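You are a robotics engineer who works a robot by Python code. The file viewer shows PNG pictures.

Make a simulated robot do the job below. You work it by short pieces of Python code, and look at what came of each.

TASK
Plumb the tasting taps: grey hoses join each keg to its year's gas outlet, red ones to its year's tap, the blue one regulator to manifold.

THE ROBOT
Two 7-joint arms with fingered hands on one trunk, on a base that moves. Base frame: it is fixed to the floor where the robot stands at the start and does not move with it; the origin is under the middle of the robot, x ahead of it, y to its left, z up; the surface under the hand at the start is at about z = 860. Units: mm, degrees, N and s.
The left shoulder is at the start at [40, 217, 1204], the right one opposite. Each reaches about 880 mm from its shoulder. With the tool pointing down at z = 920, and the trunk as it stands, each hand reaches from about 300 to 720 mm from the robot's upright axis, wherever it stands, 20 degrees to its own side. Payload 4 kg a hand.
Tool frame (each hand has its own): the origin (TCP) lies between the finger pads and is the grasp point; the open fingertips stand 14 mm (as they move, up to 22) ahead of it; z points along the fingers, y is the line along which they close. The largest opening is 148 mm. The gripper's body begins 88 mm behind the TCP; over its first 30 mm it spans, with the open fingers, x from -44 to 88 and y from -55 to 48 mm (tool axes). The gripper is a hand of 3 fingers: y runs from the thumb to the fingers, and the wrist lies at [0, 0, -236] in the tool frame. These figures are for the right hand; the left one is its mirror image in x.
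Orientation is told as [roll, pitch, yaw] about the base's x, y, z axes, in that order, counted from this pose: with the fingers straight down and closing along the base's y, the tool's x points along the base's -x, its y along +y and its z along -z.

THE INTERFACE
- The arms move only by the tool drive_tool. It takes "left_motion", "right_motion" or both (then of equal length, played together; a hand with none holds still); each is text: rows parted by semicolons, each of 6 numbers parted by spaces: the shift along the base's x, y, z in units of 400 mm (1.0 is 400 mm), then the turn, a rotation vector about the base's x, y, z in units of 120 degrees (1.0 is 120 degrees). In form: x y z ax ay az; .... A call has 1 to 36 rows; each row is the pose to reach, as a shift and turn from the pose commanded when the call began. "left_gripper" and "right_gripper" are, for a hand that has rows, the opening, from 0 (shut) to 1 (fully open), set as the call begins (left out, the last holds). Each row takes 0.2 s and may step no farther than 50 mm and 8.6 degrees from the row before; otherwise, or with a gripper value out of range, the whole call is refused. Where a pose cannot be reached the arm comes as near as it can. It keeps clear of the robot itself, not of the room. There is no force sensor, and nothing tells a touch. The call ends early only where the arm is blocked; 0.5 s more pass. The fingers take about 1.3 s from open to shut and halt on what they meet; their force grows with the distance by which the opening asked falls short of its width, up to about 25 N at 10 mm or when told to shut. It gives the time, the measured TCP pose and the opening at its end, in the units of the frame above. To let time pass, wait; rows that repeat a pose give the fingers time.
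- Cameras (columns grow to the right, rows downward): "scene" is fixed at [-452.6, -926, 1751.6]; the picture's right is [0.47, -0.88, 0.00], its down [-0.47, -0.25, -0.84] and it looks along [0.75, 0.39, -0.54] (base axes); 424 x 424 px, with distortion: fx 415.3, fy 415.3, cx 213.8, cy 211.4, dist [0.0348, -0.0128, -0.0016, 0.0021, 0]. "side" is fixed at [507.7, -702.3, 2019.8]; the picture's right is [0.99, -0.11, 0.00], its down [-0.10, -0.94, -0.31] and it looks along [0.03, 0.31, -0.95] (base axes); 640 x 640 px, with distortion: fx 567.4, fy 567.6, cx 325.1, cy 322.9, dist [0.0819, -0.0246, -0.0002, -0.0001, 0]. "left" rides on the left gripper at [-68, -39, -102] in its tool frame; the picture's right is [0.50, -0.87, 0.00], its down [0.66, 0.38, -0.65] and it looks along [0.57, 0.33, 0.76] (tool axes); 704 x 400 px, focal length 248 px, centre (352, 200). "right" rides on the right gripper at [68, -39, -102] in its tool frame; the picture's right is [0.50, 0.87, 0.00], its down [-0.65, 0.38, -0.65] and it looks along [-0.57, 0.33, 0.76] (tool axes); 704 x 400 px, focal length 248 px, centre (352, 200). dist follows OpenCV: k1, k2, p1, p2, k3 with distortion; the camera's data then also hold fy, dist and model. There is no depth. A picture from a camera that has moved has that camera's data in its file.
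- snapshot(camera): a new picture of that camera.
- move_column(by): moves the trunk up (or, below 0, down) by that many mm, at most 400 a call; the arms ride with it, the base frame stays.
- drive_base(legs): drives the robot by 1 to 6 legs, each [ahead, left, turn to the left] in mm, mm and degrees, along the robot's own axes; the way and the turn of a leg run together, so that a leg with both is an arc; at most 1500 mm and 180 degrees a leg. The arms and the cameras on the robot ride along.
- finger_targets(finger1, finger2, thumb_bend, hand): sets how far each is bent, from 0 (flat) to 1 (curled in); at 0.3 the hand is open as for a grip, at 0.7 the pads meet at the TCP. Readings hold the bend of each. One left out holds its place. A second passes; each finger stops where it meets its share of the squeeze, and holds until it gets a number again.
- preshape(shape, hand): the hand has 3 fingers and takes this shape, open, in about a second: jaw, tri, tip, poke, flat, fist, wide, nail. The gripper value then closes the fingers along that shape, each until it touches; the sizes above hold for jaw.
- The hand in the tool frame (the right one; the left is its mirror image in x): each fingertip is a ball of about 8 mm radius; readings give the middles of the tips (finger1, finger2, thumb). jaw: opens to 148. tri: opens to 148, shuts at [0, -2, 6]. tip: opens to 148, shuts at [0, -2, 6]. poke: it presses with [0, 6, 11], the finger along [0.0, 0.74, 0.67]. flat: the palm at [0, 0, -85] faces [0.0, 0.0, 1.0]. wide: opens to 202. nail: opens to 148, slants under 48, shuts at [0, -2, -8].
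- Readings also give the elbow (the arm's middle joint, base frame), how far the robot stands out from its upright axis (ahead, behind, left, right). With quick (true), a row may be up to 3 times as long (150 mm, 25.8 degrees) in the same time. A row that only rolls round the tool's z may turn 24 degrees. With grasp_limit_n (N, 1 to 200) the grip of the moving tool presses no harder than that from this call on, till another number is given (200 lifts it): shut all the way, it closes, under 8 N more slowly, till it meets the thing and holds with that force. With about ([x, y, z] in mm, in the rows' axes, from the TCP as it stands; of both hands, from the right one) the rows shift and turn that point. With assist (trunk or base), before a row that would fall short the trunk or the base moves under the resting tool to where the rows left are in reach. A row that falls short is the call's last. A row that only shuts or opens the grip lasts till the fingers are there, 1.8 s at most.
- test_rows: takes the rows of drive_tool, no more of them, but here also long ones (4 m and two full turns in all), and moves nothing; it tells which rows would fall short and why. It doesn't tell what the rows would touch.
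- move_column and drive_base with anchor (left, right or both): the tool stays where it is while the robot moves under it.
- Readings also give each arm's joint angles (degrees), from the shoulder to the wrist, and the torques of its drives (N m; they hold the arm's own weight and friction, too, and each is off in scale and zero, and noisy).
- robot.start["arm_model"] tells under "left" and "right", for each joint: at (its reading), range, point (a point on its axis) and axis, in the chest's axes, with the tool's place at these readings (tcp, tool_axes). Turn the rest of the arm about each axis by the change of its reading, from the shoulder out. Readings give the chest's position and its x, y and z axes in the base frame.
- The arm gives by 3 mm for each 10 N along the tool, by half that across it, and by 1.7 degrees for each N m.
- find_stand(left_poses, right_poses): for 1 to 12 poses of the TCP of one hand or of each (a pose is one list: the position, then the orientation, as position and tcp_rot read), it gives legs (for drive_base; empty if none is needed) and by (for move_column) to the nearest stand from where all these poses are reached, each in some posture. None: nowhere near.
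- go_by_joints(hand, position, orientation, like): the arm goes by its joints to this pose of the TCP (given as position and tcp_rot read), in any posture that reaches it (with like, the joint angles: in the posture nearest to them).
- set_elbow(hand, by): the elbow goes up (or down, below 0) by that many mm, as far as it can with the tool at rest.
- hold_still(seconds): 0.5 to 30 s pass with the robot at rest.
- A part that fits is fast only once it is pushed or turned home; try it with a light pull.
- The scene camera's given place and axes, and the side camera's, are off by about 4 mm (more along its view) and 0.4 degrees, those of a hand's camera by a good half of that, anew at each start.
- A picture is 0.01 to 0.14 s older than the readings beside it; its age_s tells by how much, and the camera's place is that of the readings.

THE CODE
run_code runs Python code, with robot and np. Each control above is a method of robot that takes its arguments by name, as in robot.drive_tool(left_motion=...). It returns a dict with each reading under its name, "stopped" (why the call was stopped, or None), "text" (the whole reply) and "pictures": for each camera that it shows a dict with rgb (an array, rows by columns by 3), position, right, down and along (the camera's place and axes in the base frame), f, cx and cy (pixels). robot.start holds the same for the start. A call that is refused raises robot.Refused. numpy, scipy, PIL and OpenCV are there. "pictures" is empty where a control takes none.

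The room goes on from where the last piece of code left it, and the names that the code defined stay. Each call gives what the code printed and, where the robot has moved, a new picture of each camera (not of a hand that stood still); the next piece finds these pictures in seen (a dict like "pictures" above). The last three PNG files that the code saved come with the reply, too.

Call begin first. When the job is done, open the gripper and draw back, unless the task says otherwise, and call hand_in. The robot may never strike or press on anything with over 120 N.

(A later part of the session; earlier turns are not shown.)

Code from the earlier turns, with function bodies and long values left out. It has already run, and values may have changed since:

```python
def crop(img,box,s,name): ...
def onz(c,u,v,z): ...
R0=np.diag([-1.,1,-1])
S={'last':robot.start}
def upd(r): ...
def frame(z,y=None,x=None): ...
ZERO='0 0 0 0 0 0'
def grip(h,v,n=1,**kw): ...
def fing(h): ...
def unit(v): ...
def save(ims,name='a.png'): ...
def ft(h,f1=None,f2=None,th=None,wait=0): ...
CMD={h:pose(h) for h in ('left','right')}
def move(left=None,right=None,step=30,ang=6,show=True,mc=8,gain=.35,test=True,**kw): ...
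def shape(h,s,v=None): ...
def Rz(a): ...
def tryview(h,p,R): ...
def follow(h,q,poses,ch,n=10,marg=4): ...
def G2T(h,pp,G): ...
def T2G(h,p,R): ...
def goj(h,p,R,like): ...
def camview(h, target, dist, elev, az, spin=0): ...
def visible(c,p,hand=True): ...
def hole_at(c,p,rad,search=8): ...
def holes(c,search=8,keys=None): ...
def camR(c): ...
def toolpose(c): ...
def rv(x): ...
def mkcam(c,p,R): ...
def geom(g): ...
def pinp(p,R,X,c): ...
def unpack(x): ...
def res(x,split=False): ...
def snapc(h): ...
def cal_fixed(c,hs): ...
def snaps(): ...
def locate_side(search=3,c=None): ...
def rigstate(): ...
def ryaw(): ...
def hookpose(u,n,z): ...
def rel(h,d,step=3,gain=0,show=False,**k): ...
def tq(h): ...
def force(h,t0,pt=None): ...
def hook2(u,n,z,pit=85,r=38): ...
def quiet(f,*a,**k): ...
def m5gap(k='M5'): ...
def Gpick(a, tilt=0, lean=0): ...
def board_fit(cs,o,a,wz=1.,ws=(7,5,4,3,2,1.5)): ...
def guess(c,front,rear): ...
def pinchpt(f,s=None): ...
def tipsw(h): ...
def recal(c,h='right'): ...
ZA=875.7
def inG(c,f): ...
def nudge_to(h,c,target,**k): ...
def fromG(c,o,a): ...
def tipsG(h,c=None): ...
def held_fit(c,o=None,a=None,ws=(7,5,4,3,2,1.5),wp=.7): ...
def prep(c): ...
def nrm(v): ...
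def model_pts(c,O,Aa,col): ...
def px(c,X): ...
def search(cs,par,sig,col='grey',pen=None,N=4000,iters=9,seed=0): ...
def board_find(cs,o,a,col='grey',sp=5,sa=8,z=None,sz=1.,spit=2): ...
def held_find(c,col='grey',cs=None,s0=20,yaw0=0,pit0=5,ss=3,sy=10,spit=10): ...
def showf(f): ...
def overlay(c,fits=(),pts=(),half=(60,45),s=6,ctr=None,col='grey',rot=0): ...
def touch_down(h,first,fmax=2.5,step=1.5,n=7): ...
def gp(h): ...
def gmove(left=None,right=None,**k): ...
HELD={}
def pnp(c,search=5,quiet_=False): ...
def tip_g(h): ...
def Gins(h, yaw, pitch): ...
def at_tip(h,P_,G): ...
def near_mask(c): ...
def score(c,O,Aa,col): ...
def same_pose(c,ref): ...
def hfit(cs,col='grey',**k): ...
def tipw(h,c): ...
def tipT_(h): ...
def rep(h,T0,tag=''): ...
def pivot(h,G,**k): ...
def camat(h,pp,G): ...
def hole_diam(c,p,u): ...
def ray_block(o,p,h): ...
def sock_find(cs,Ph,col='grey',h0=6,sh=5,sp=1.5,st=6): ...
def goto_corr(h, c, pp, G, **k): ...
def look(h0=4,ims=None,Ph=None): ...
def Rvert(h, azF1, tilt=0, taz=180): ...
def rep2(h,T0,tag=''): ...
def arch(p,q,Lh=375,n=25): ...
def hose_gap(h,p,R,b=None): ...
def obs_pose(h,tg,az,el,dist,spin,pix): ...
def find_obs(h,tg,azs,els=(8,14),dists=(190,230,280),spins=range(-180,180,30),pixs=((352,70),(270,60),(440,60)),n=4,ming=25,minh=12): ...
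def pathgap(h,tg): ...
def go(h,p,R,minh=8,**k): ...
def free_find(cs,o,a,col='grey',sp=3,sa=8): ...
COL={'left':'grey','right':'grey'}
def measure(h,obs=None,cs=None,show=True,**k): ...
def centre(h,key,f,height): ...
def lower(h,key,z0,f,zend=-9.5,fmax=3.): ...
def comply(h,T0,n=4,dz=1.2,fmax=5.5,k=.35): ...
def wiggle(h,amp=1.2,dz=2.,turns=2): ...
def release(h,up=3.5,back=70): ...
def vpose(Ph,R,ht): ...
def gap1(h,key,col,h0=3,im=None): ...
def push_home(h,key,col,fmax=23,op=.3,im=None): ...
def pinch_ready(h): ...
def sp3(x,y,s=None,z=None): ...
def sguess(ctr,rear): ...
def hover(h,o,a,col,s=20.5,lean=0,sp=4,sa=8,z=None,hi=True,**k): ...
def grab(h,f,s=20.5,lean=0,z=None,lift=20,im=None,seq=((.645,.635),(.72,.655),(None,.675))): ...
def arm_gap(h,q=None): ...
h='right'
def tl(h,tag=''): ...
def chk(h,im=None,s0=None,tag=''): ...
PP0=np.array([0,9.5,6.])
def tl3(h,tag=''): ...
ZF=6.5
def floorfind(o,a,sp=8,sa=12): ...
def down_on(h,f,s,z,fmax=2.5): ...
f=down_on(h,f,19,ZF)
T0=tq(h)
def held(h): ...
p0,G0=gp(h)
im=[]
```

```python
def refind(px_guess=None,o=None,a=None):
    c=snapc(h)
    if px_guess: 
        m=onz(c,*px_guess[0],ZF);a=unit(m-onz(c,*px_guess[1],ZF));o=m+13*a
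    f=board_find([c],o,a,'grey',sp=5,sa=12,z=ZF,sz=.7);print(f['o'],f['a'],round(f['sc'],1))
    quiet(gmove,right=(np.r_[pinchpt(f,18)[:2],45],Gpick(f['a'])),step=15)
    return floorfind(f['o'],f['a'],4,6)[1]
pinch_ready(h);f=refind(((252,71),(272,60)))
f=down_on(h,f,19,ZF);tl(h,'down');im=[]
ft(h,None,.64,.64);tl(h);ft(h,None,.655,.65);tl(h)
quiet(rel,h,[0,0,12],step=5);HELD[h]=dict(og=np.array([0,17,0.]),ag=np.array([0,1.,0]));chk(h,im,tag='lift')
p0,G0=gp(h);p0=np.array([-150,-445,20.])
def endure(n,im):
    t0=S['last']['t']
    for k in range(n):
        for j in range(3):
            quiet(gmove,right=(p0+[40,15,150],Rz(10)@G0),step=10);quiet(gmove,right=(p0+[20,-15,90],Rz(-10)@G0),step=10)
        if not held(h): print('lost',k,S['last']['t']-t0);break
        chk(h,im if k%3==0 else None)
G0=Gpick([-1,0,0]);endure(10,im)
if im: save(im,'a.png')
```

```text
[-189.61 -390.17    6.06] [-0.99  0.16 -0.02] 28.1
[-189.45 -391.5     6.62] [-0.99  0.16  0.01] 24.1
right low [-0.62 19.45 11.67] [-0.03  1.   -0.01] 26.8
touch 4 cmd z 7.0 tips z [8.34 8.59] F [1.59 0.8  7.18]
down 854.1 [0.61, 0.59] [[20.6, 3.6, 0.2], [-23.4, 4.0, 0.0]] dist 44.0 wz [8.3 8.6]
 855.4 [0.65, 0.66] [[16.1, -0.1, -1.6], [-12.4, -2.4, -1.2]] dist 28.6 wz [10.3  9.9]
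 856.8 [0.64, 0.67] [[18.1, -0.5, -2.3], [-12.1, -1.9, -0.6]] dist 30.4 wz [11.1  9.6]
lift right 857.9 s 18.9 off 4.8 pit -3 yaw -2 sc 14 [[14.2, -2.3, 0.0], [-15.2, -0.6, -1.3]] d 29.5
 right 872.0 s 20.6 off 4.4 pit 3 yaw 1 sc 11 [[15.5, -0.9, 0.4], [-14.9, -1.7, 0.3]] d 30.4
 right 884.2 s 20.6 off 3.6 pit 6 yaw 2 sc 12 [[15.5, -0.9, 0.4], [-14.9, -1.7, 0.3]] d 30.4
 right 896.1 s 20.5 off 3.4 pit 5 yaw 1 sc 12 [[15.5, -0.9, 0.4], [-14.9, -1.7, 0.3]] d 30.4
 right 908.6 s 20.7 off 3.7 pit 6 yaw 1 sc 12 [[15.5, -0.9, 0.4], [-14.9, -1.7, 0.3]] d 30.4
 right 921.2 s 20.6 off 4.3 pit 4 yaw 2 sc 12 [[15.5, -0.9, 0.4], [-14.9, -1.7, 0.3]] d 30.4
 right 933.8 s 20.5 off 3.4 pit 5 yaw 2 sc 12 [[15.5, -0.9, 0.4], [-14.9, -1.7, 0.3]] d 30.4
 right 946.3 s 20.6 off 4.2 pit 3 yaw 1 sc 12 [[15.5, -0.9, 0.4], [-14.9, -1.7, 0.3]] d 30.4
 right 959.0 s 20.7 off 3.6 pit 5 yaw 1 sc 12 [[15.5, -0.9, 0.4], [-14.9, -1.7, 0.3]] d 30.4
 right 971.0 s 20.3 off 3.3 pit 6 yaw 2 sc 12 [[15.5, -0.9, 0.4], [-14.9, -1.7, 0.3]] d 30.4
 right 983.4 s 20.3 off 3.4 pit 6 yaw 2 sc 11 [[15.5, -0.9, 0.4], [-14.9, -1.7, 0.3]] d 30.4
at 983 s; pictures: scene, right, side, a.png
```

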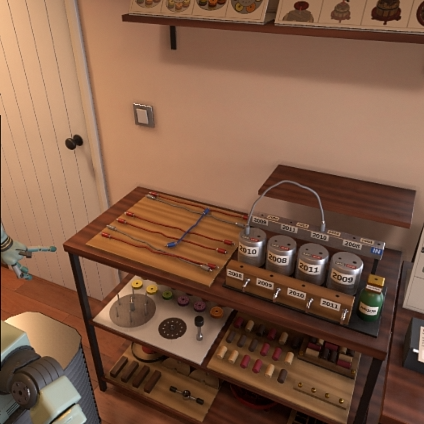

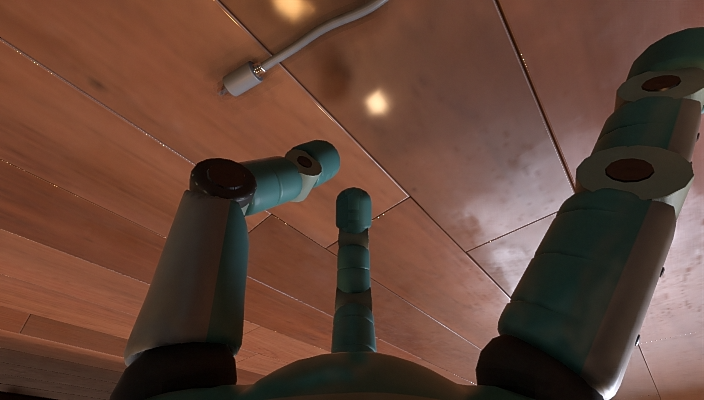

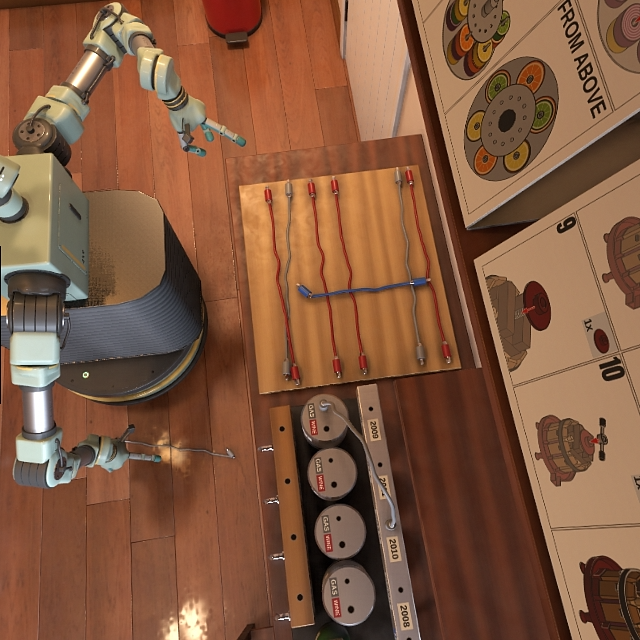

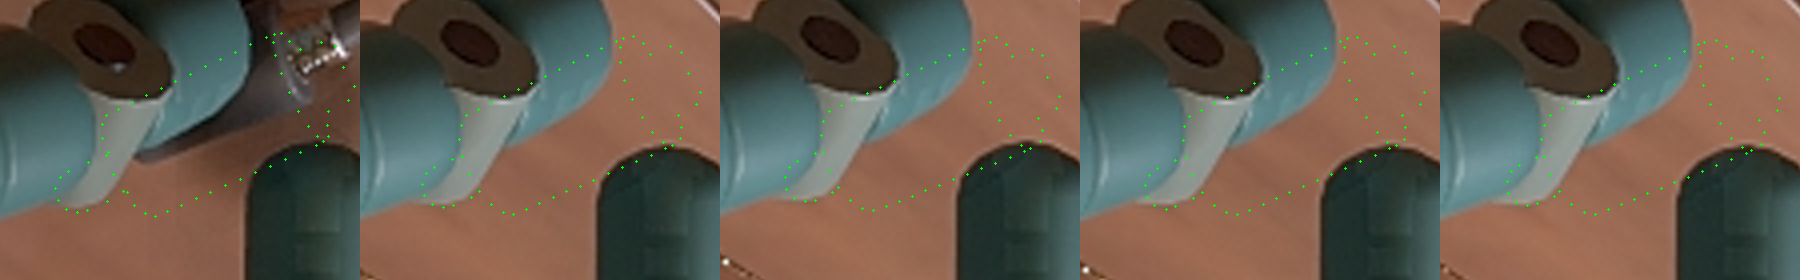

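```python
pinch_ready(h);f=refind(((241,80),(260,68)))
f=down_on(h,f,19,ZF);tl(h,'down');im=[]
ft(h,None,.668,.658);tl(h)
quiet(rel,h,[0,0,12],step=5);HELD[h]=dict(og=np.array([0,17,0.]),ag=np.array([0,1.,0]));f=chk(h,im,tag='lift')
def endure(n,im):
    t0=S['last']['t']
    for k in range(n):
        for j in range(3):
            quiet(gmove,right=(p0+[40,15,150],Rz(10)@G0),step=10);quiet(gmove,right=(p0+[20,-15,90],Rz(-10)@G0),step=10)
        if not held(h) or chk(h,im if k%3==0 else None)['sc']<16: print('lost',k,S['last']['t']-t0);break
if f['sc']>17: endure(10,im)
if im: save(im,'a.png')
```

```text
[-186.95 -385.72    6.08] [-0.98  0.21 -0.02] 28.2
[-187.52 -387.15    6.5 ] [-0.98  0.19  0.01] 24.6
right low [-1.57 18.43 10.31] [-0.03  1.    0.  ] 26.5
touch 3 cmd z 9.3 tips z [9.1  8.76] F [-0.03  0.15  3.1 ]
down 995.3 [0.61, 0.6] [[20.6, 2.5, 0.3], [-22.9, 4.1, 0.4]] dist 43.5 wz [9.1 8.8]
 996.5 [0.66, 0.65] [[12.5, -2.2, -1.6], [-14.2, -1.1, 0.0]] dist 26.8 wz [11.   9.2]
lift right 997.6 s 19.6 off 3.3 pit 2 yaw -2 sc 24 [[15.5, -2.1, -0.6], [-13.6, -1.7, -0.7]] d 29.1
 right 1011.7 s 18.7 off 3.1 pit -18 yaw 0 sc 26 [[13.7, -1.0, -0.6], [-13.6, -1.7, -0.7]] d 27.3
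 right 1024.3 s 18.8 off 3.5 pit -21 yaw 4 sc 26 [[13.7, -1.0, -0.6], [-13.6, -1.7, -0.7]] d 27.3
 right 1036.8 s 19.4 off 4.3 pit -32 yaw -0 sc 26 [[13.7, -1.0, -0.6], [-13.6, -1.7, -0.7]] d 27.3
 right 1049.1 s 19.8 off 5.0 pit -33 yaw 3 sc 25 [[13.7, -1.0, -0.6], [-13.6, -1.7, -0.7]] d 27.3
 right 1062.1 s 19.6 off 5.4 pit -34 yaw 4 sc 25 [[13.7, -1.0, -0.6], [-13.6, -1.7, -0.7]] d 27.3
 right 1074.8 s 20.8 off 4.6 pit -49 yaw -4 sc 23 [[13.7, -1.0, -0.6], [-13.6, -1.7, -0.7]] d 27.3
 right 1087.6 s 21.1 off 4.5 pit -50 yaw -4 sc 22 [[13.7, -1.0, -0.6], [-13.6, -1.7, -0.7]] d 27.3
 right 1100.1 s 21.9 off 5.5 pit -52 yaw -4 sc 21 [[13.8, -1.4, -1.3], [-13.6, -1.7, -0.7]] d 27.4
 right 1112.6 s 21.8 off 4.6 pit -53 yaw -4 sc 21 [[13.8, -1.4, -1.3], [-13.6, -1.7, -0.7]] d 27.4
 right 1125.1 s 21.6 off 4.4 pit -54 yaw -4 sc 20 [[13.8, -1.4, -1.3], [-13.6, -1.7, -0.7]] d 27.4
at 1125 s; pictures: scene, side, a.png
```

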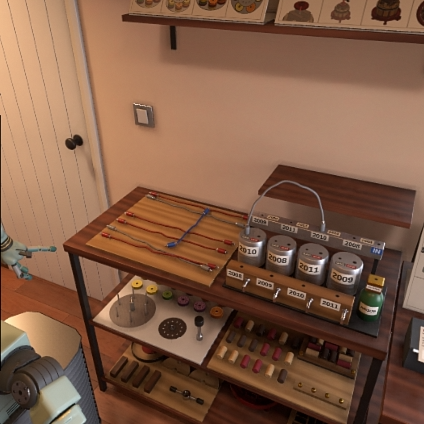

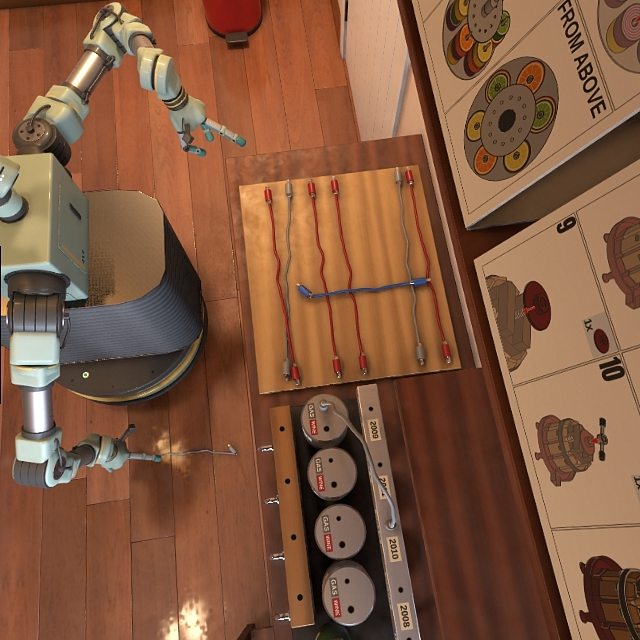

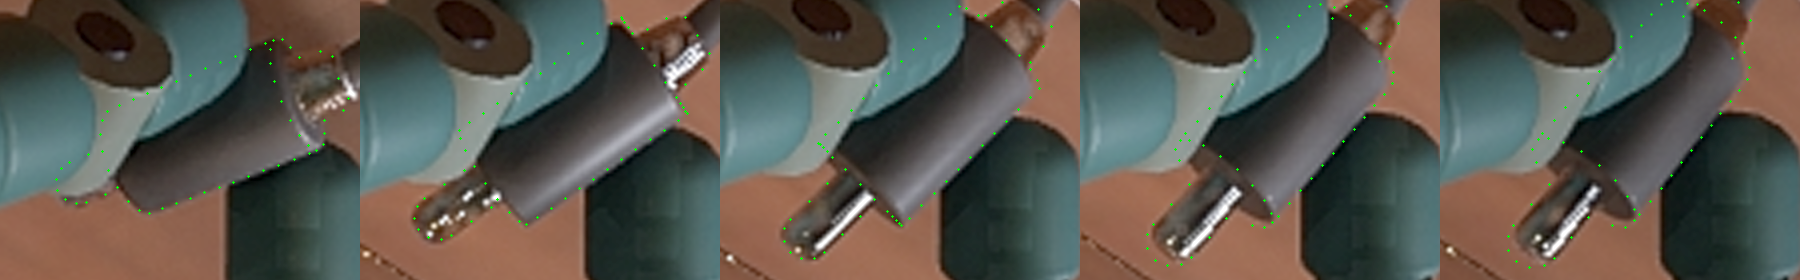

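```python
p1,G1=gp(h);quiet(gmove,right=([-150,-445,32],G0),step=8);ft(h,None,.58,.58,wait=.5);quiet(rel,h,[0,0,30],step=10);pinch_ready(h)
c,f=floorfind(np.array([-170,-445,ZF]),np.array([-1.,0,0]),10,15)
save(overlay(c,[f],half=(80,60),s=5),'a.png')
```

```text
[-167.97 -446.62    6.66] [-1.    0.03  0.02] 21.5
at 1135 s; pictures: scene, right, side, a.png
```

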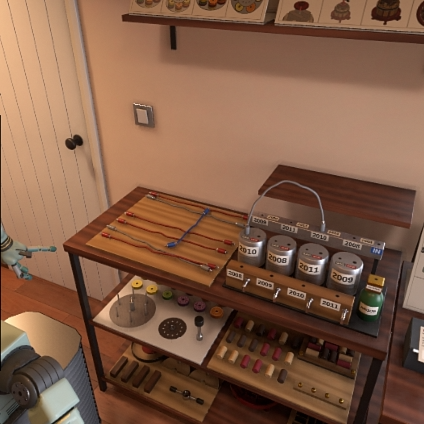

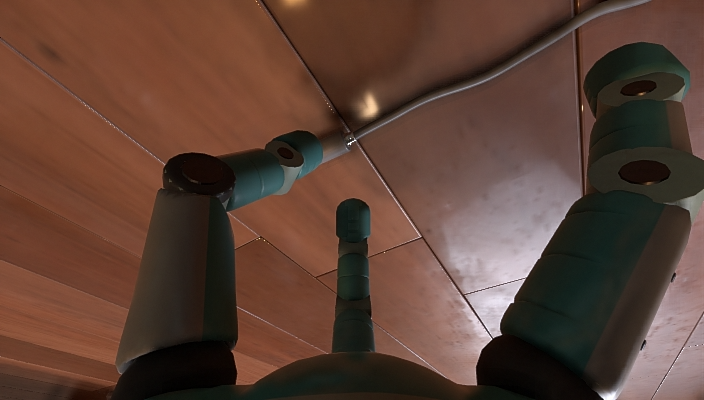

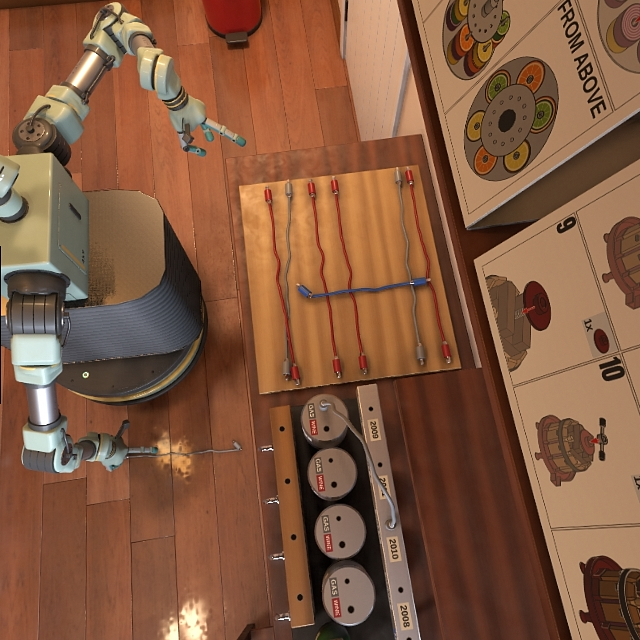

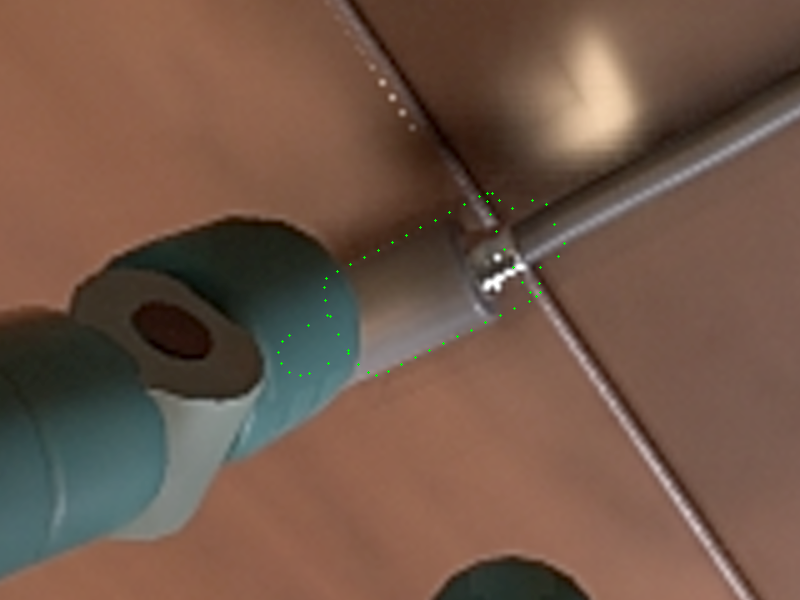

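```python
f['o']=f['o']+7*f['a']
quiet(gmove,right=(np.r_[pinchpt(f,15)[:2],20],Gpick(f['a'])),step=10);c,f=floorfind(f['o'],f['a'],3,5)
f=down_on(h,f,16,ZF);tl(h,'down');im=[]
ft(h,None,.67,.66);tl(h)
quiet(rel,h,[0,0,12],step=5);HELD[h]=dict(og=np.array([0,14,0.]),ag=np.array([0,1.,0]));f=chk(h,im,tag='lift')
assert f['sc']>18
gmove(right=([-45,-440,200],Gpick([-1,0,0])),step=22);chk(h,im)
gmove(right=([100,-460,560],Gpick([-1,0,0])),step=22);chk(h,im);save(im,'a.png')
```

```text
[-174.81 -446.46    6.45] [-1.    0.08  0.02] 27.0
right low [ 1.25 16.44 10.94] [ 0.01  1.   -0.03] 29.6
touch 5 cmd z 6.3 tips z [9.96 9.01] F [-0.02  0.57  5.63]
down 1142.3 [0.61, 0.59] [[21.0, 4.1, -0.7], [-23.0, 4.6, 0.1]] dist 44.1 wz [10.  9.]
 1143.6 [0.65, 0.62] [[13.7, 0.3, 1.0], [-13.9, -0.8, -4.6]] dist 28.2 wz [10.4 15.8]
lift right 1144.8 s 12.4 off 4.8 pit -4 yaw 4 sc 27 [[13.6, -5.3, 3.2], [-14.6, -0.7, -5.5]] d 29.8
right [ -34.2 -438.7  206.1] [  -0.2   -0.2 -150.3] gap 105.7 q [ -9  71 -71 106  26 -41 142] elb [ -84 -565  687]
 right 1147.5 s 18.2 off -1.3 pit -17 yaw 15 sc 11 [[11.2, -6.5, 3.0], [-13.1, -2.4, 0.0]] d 24.8
right [ 110.6 -460.5  566.5] [   0.     0.  -150.1] gap 105.7 q [  4 122 -41 138 100 -50 110] elb [ -60 -550 1009]
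 right 1151.6 s 18.8 off -0.7 pit -18 yaw 16 sc 13 [[11.2, -6.5, 3.0], [-13.1, -2.4, 0.0]] d 24.8
at 1152 s; pictures: scene, right, side, a.png
```

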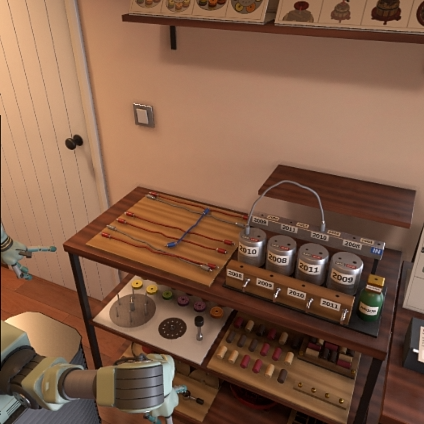

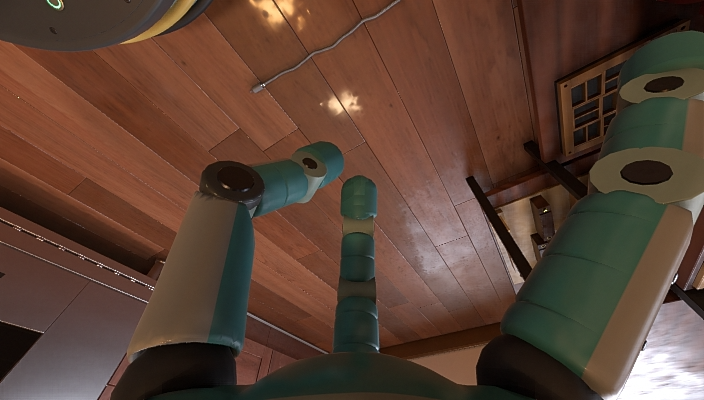

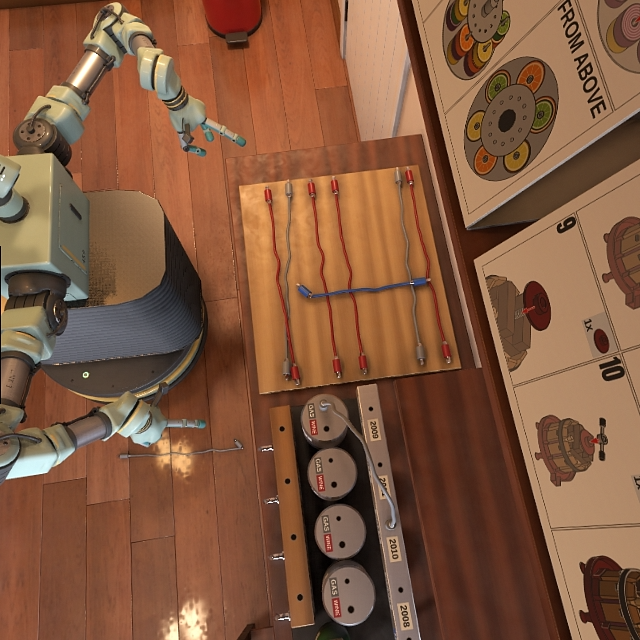

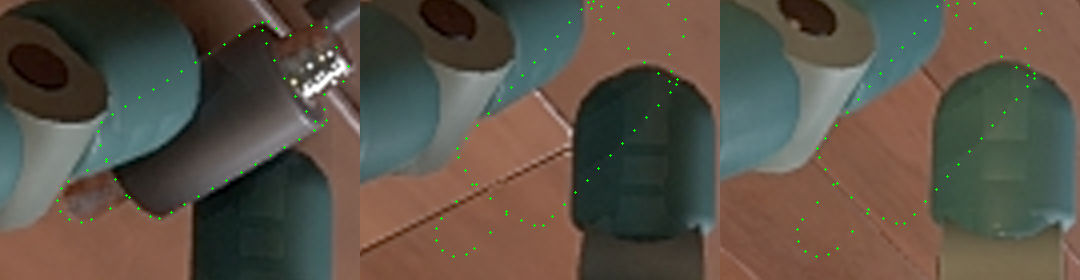

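```python
def grab2(h,f,s=17,z=None,sq=(.669,.659),pre=(.632,.630),tilt=0,lean=0,lift=14,seat=8,im=None,tries=3):
    col=COL[h];z=z or ZA
    for k in range(tries):
        quiet(gmove,**{h:(np.r_[pinchpt(f,s)[:2],z+13],Gpick(f['a'],tilt,lean))},mc=None,step=6,ang=4)
        c=snapc(h);f=board_find([c],f['o'],f['a'],col,sp=2+k,sa=4+2*k,z=z);print(h,'low',*inG(c,f),round(f['sc'],1))
        if im is not None: im.append(overlay(c,[f],half=(45,35),s=4,col=col))
        ft(h,None,*pre);pp,G=T2G(h,c['tp'],c['tR']);mid=tipsG(h)[1:].mean(0);d=pinchpt(f,s)-pp-G[:,0]*mid[0]*.5
        quiet(rel,h,[d[0],d[1],0]);touch_down(h,max(0.5,-d[2]-6),fmax=1.8,step=.8,n=11);w0=tipsw(h)[1:,2]
        ft(h,None,*sq);tl(h,' shut')
        if seat:
            T0=tq(h)
            for i in range(5):
                quiet(rel,h,[0,0,-1.2]);F=force(h,T0)
                if F[2]>seat: break
            tl(h,' seat %.0f'%F[2])
        quiet(rel,h,[0,0,lift],step=5);HELD[h]=dict(og=np.array([0,s-1.,0]),ag=np.array([0,np.cos(np.radians(tilt)),np.sin(np.radians(tilt))]));g=chk(h,im,tag=' lift');t=tipsG(h)[1:]
        if abs(t[0,2]-t[1,2])<3 and g['sc']>17 and abs(g['s']-s)<4 and 26<np.linalg.norm(t[0]-t[1])<30: return g
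        print(' redo');quiet(rel,h,[0,0,-lift+5],step=5);ft(h,None,.605,.60,wait=.5)
    raise RuntimeError('no good grab')
pinch_ready(h)
gmove(right=([-120,-450,140],Gpick([-1,0,0])),step=30)
s_=snaps();m=onz(s_,123.5,456.5,ZF);print(m)
c,f=floorfind(m+[-12,-2,0],np.array([-1.,-.05,0]),6,12)
quiet(gmove,right=(np.r_[pinchpt(f,15)[:2],22],Gpick(f['a'])),step=15);c,f=floorfind(f['o'],f['a'],3,5)
im=[];g=grab2(h,f,16,ZF,im=im);save(im,'a.png')
```

```text
right [-113.4 -450.3  145.4] [  -0.1    0.  -150. ] gap 112.2 q [-19  63 -70  90   5 -30 151] elb [-124 -543  648]
[-161.87 -445.57    6.5 ]
[-168.54 -443.75    6.31] [-1.    0.03 -0.01] 26.7
[-169.38 -442.02    6.42] [-1.    0.07  0.01] 26.4
right low [ 0.2  14.89 12.63] [-0.02  1.   -0.03] 27.2
touch 6 cmd z 6.9 tips z [8.2  9.22] F [ 0.54 -0.91  3.64]
 shut 1172.0 [0.67, 0.63] [[12.5, -3.3, -2.2], [-15.6, -0.5, -0.7]] dist 28.2 wz [9.9 8.4]
 seat 9 1175.1 [0.67, 0.63] [[12.7, -0.5, -2.8], [-15.9, -0.9, -1.8]] dist 28.6 wz [9.6 8.5]
 lift right 1176.2 s 14.2 off 6.1 pit -0 yaw -12 sc 15 [[13.7, -2.8, 0.7], [-14.3, -1.4, -2.1]] d 28.1
 redo
right low [-0.58 15.78 12.79] [0.05 1.   0.  ] 26.2
touch 7 cmd z 6.3 tips z [8.54 8.92] F [ 0.48 -0.7   2.12]
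 shut 1187.5 [0.69, 0.6] [[8.2, -1.4, -1.7], [-20.2, 2.4, -2.6]] dist 28.7 wz [8.6 9.5]
 seat 8 1189.0 [0.66, 0.64] [[15.9, -2.9, -0.7], [-15.3, -0.2, -0.3]] dist 31.4 wz [8.  7.7]
 lift right 1190.2 s 16.6 off 4.3 pit -7 yaw 10 sc 28 [[14.4, -5.2, -1.3], [-13.5, -1.9, 0.9]] d 28.2
at 1190 s; pictures: scene, right, side, a.png
```

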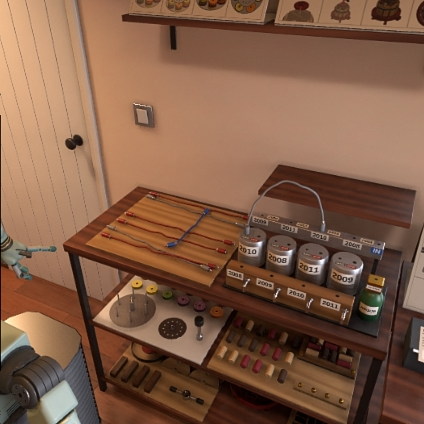

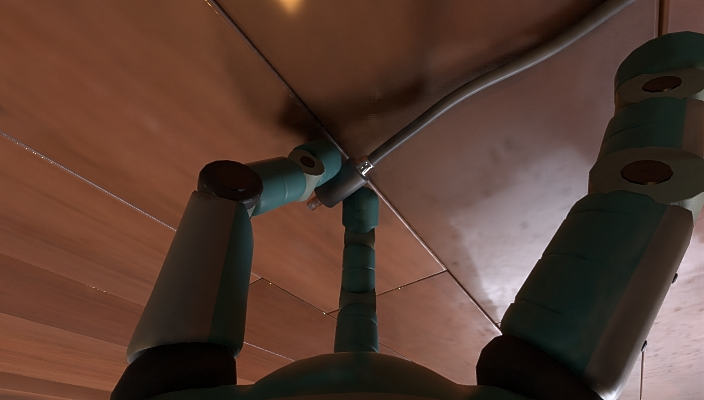

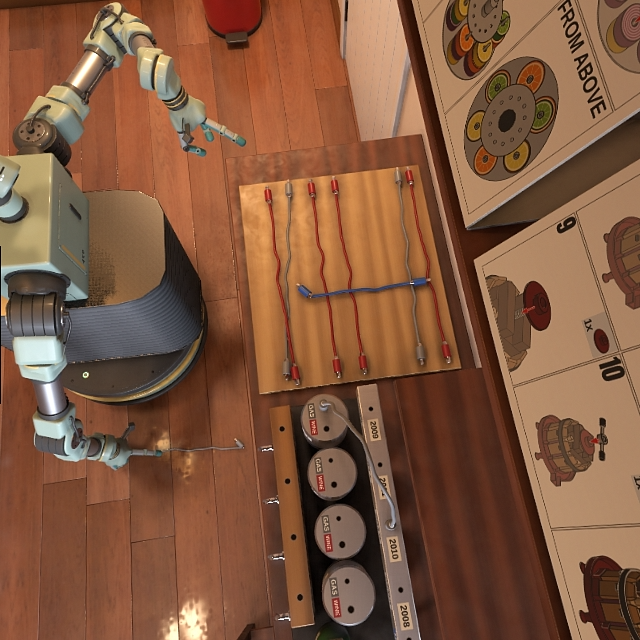

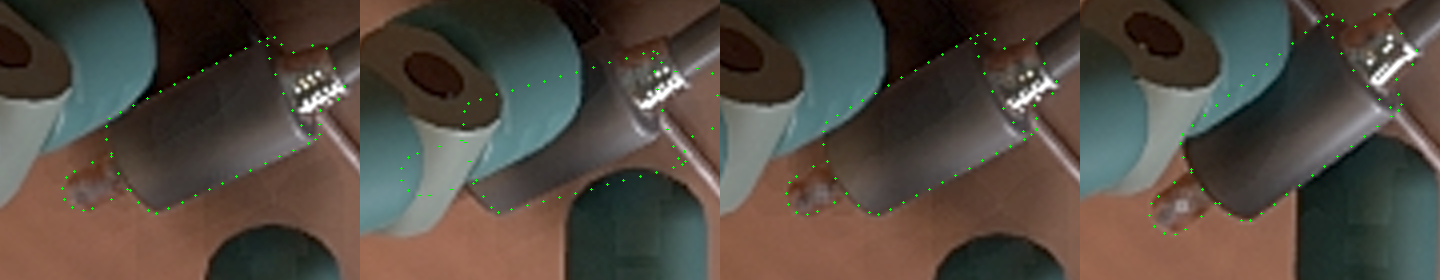

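```python
im=[]
gmove(right=([-60,-450,200],Gpick([-1,0,0])),step=16);g=chk(h,im)
assert g['sc']>17
gmove(right=([60,-470,470],Gpick([-1,0,0])),step=16);g=chk(h,im);save(im,'a.png')
```

```text
right [ -51.4 -450.9  206.9] [   0.3   -0.2 -150. ] gap 106.8 q [-11  72 -72 105  21 -38 146] elb [ -88 -569  693]
 right 1193.7 s 16.1 off 3.0 pit -16 yaw -3 sc 25 [[12.3, 2.0, 0.9], [-15.7, -0.8, 2.3]] d 28.2
right [  70.3 -470.3  475.5] [   0.3   -0.1 -150. ] gap 105.2 q [  0 111 -54 137  72 -45 124] elb [ -52 -580  938]
 right 1199.7 s 21.4 off 0.3 pit -6 yaw 22 sc 12 [[13.5, -2.1, 0.2], [-13.0, -2.1, 0.1]] d 26.5
at 1200 s; pictures: scene, right, side, a.png
```

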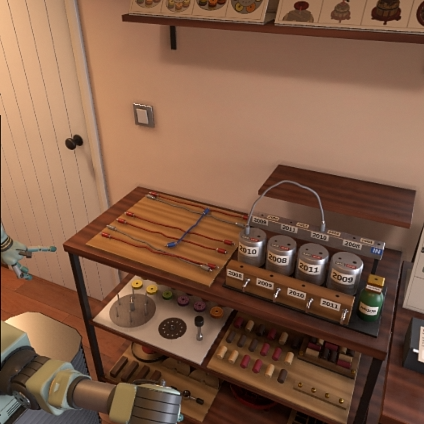

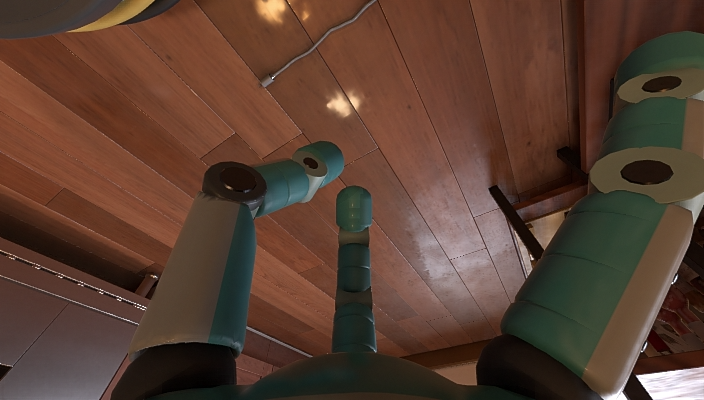

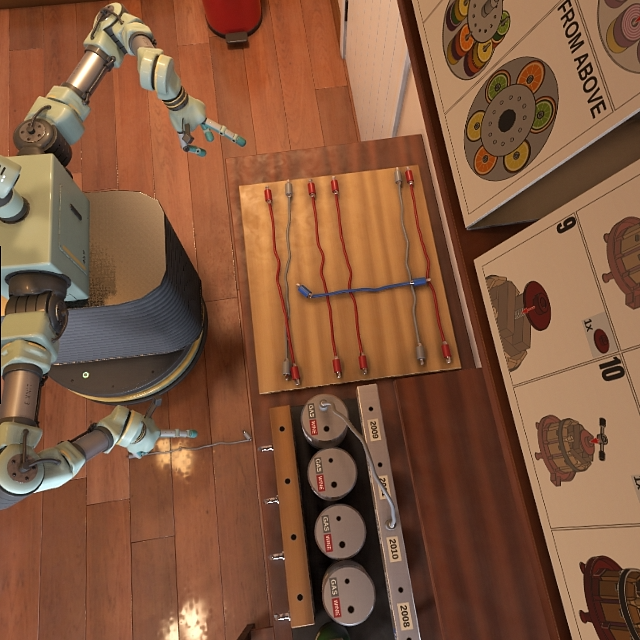

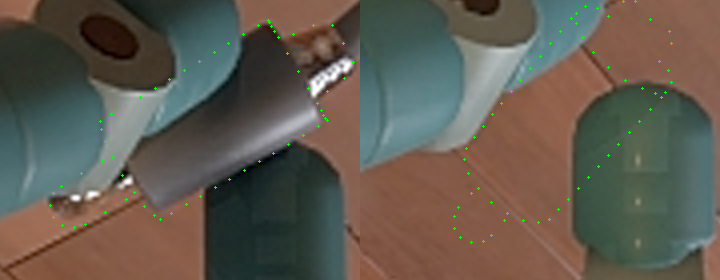

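```python
shape(h,'nail',.22);grip(h,.22,n=2)
s_=snaps();crop(s_['rgb'],(100,400,270,490),5,'b.png')
move(right=([-90,-450,170],Rz(0)@R0),step=30,ang=8)
c=snapc(h);save(c['rgb'],'a.png')
```

```text
right [ -89.2 -447.9  170.4] [0.1 0.4 0.1] gap 33.3 q [-10  68 -79  97   9 -33   4] elb [ -95 -558  665]
at 1208 s; pictures: scene, right, side, b.png, a.png
```

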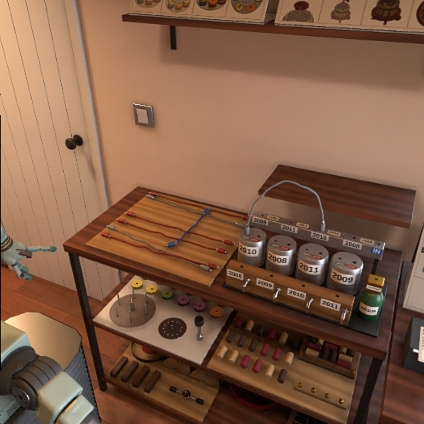

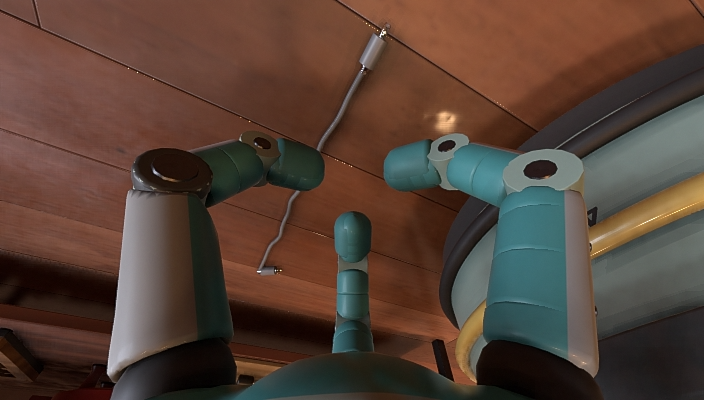

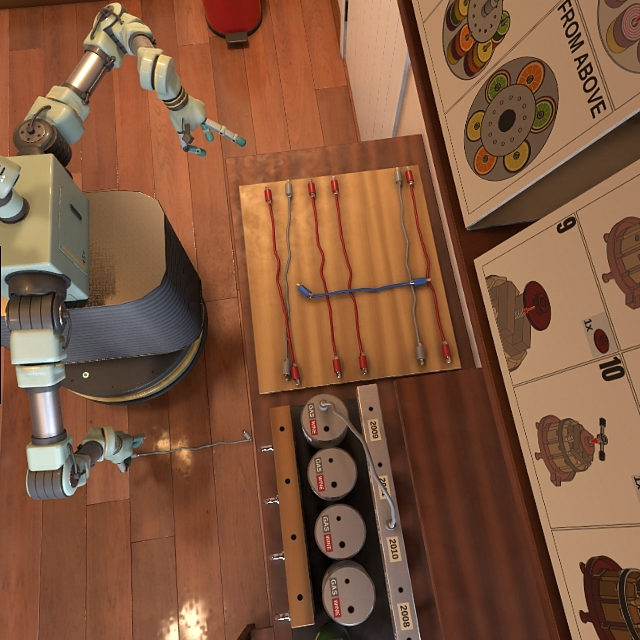

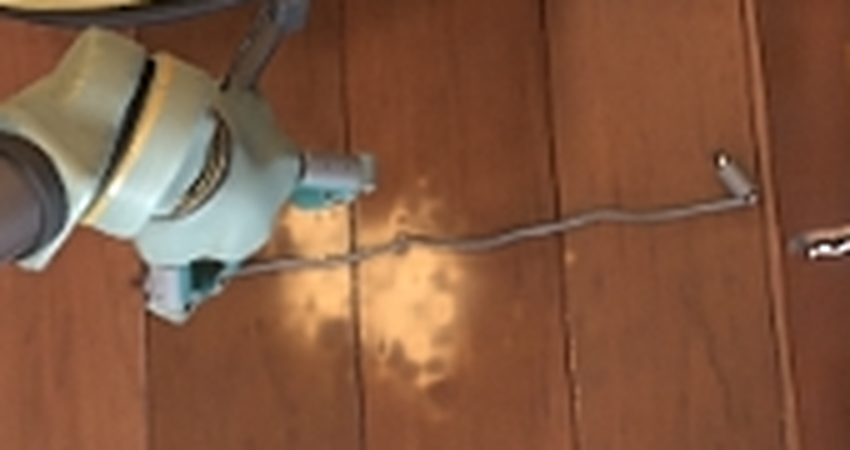

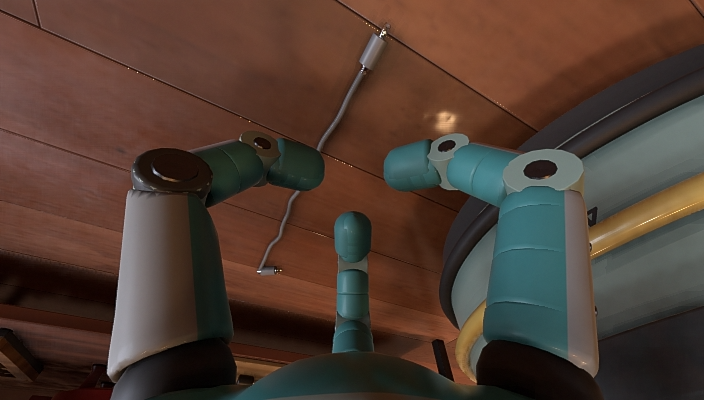

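```python
m=onz(c,373,51,ZF);a=unit(m-onz(c,350,98,3));a[2]=0
f=board_find([c],m+13*unit(a),unit(a),'grey',sp=4,sa=10,z=ZF,sz=.7);print(f['o'],f['a'],f['sc'])
def nailpose(f,zt,sgn=1,yo=-4.):
    R=frame([0,0,-1],y=np.cross([0,0,-1.],sgn*unit(f['a']*[1,1,0])));m=f['o']-f['a']*13.35
    return np.r_[m[:2],zt]-R@np.array([0,yo,-8.]),R
move(right=nailpose(f,26),step=15,ang=5,show=False)
c=snapc(h);f=board_find([c],f['o'],f['a'],'grey',sp=3,sa=5,z=ZF,sz=.7);print(f['o'],f['a'],f['sc']);im=[overlay(c,[f],half=(60,45),s=4)]
d=nailpose(f,14)[0]-c['tp'];quiet(rel,h,[d[0],d[1],0]);touch_down(h,-d[2],fmax=2.5,step=1.,n=10);print(tipsw(h).round(1))
grip(h,0.,n=2,grasp_limit_n=6);fing(h);print(tipsw(h).round(1));im.append(overlay(snapc(h),[f],half=(60,45),s=4))
quiet(rel,h,[0,0,32],step=8);fing(h);im.append(overlay(snapc(h),ctr=(352,190),half=(60,45),s=4));save(im,'a.png')
```

```text
[-139.67 -447.97    6.35] [-1.    0.01 -0.  ] 28.30061025533057
[-140.32 -448.69    6.41] [-1.   -0.02  0.01] 32.26042237647046
touch 4 cmd z -4.3 tips z [9.7 8.3] F [0.41 0.39 2.61]
[[-148.1 -432.6    8.7]
 [-105.  -432.1    9.7]
 [-127.2 -468.6    8.3]]
right nail gap 19.6 bend [0.71, 0.72, 0.57] tips [[14.1, 8.8, -7.8], [-13.4, 9.1, -9.1], [0.3, -19.2, -8.2]]
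[[-140.6 -436.2    8.9]
 [-113.1 -435.9   10.2]
 [-126.9 -464.2    9.3]]
right nail gap 19.6 bend [0.71, 0.71, 0.57] tips [[13.8, 8.2, -8.7], [-14.3, 8.4, -8.7], [0.3, -19.2, -8.2]]
at 1218 s; pictures: scene, right, side, a.png
```

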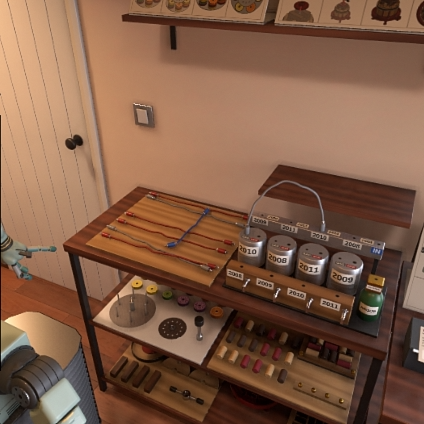

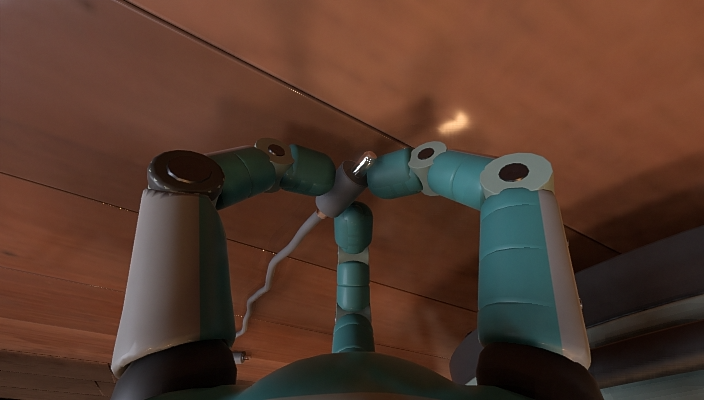

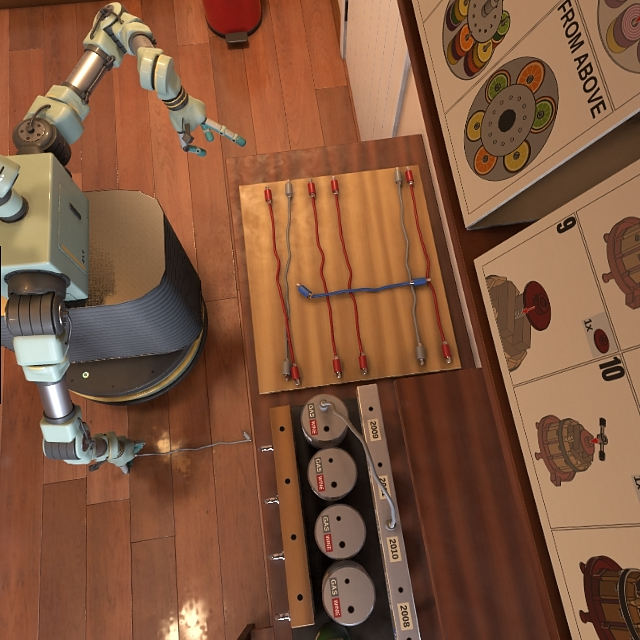

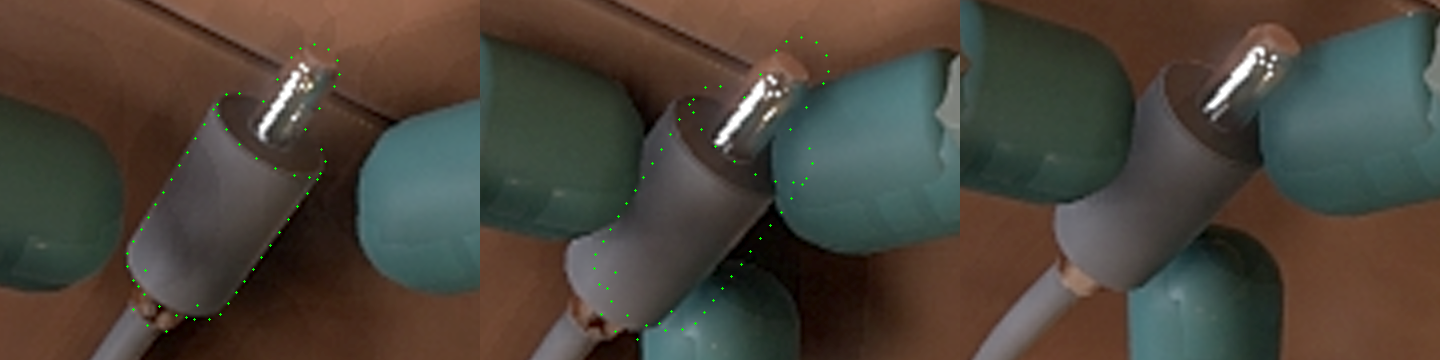

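```python
im=[];R=CMD[h][1]
def look(tag=''):
    r=S['last'];print(tag,r['t'],r[h+'_finger_gap'],r[h+'_fingertips']);im.append(overlay(snapc(h),ctr=(352,190),half=(45,40),s=4))
move(right=([-60,-450,200],R),step=16,show=False);look()
move(right=([60,-470,460],R),step=16);look()
for k in range(2):
    for j in range(4):
        move(right=([40,-490,440],R),step=8,show=False);move(right=([60,-470,470],R),step=8,show=False)
    look()
save(im,'a.png')
```

```text
1220.4 19.6 [[13.8, 8.2, -8.7], [-14.3, 8.4, -8.7], [0.3, -19.2, -8.2]]
right [  61.1 -471.   459.4] [ 0.   0.  -0.1] gap 19.8 q [ 20 105 -72 136  72 -52 -28] elb [ -85 -588  903]
 1224.4 19.8 [[13.8, 8.2, -8.7], [-15.3, 8.2, -9.9], [0.2, -18.8, -9.0]]
 1238.4 0.1 [[5.7, 3.1, -6.5], [-5.9, 4.5, -7.3], [0.5, -7.6, -6.5]]
 1251.4 0.1 [[5.7, 3.1, -6.5], [-5.9, 4.5, -7.3], [0.5, -7.6, -6.5]]
at 1251 s; pictures: scene, right, side, a.png
```

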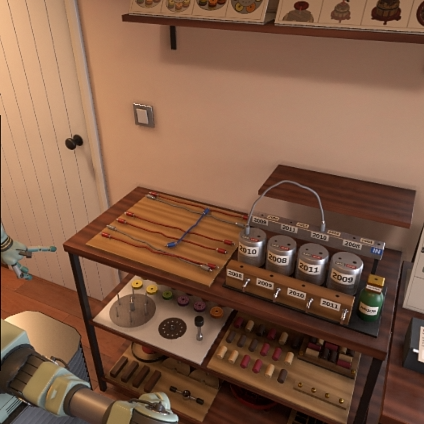

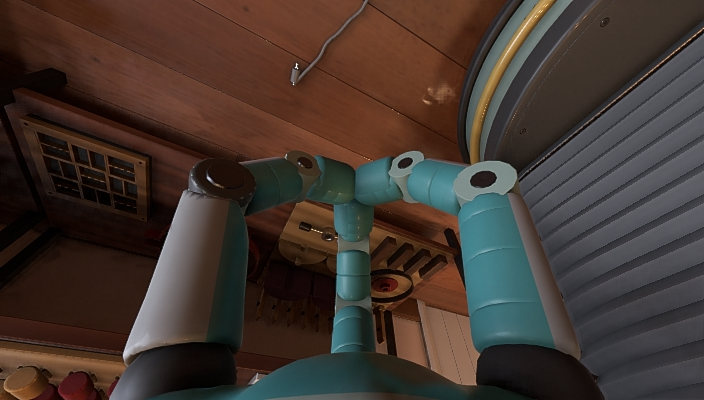

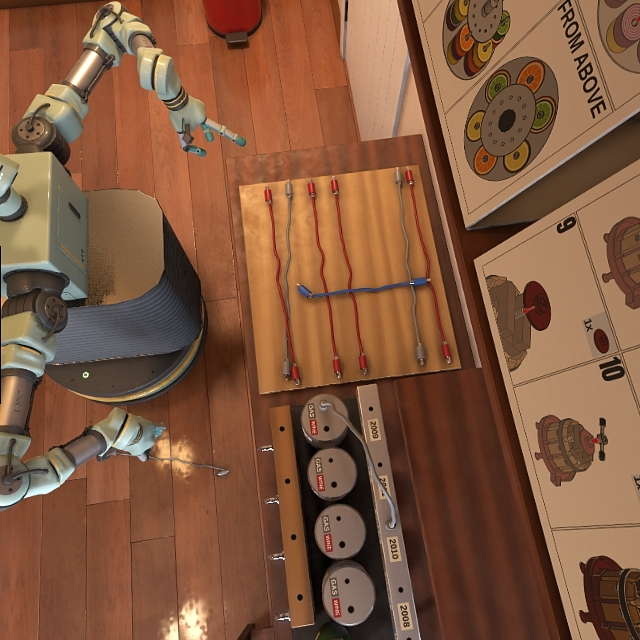

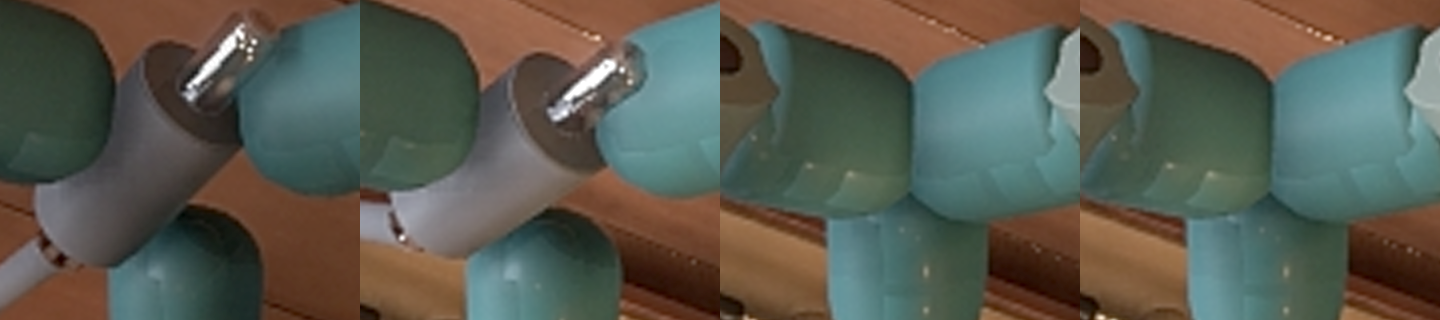

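```python
upd(robot.drive_tool(right_motion=ZERO,right_gripper=.5,grasp_limit_n=200));pinch_ready(h)
c=snapc(h);m=onz(c,294,74,ZF);print(m,onz(c,296,64,ZF),onz(c,292,84,ZF))
gmove(left=([170,340,740],None),step=30)
move(right=([0,-520,400],Rz(-60)@R0),step=30,ang=8)
s_=snaps();crop(s_['rgb'],(90,410,270,510),5,'b.png')
```

```text
[ 172.75 -539.92    6.5 ] [ 153.06 -543.24    6.5 ] [ 193.42 -536.43    6.5 ]
left [180.6 336.8 749. ] [ 10.5 -16.9 -56.8] gap 115.1 q [  95   89  -59  141  148 -116  128] elb [-54 568 857]
  OFF left [ 4.39 -0.22  0.13] 0.1
right [  -0.1 -520.3  399.2] [  0.2  -0.1 -60.2] gap 113.2 q [ 25 104 -94 125  54 -34  27] elb [-100 -591  889]
at 1262 s; pictures: scene, right, left, side, b.png
```

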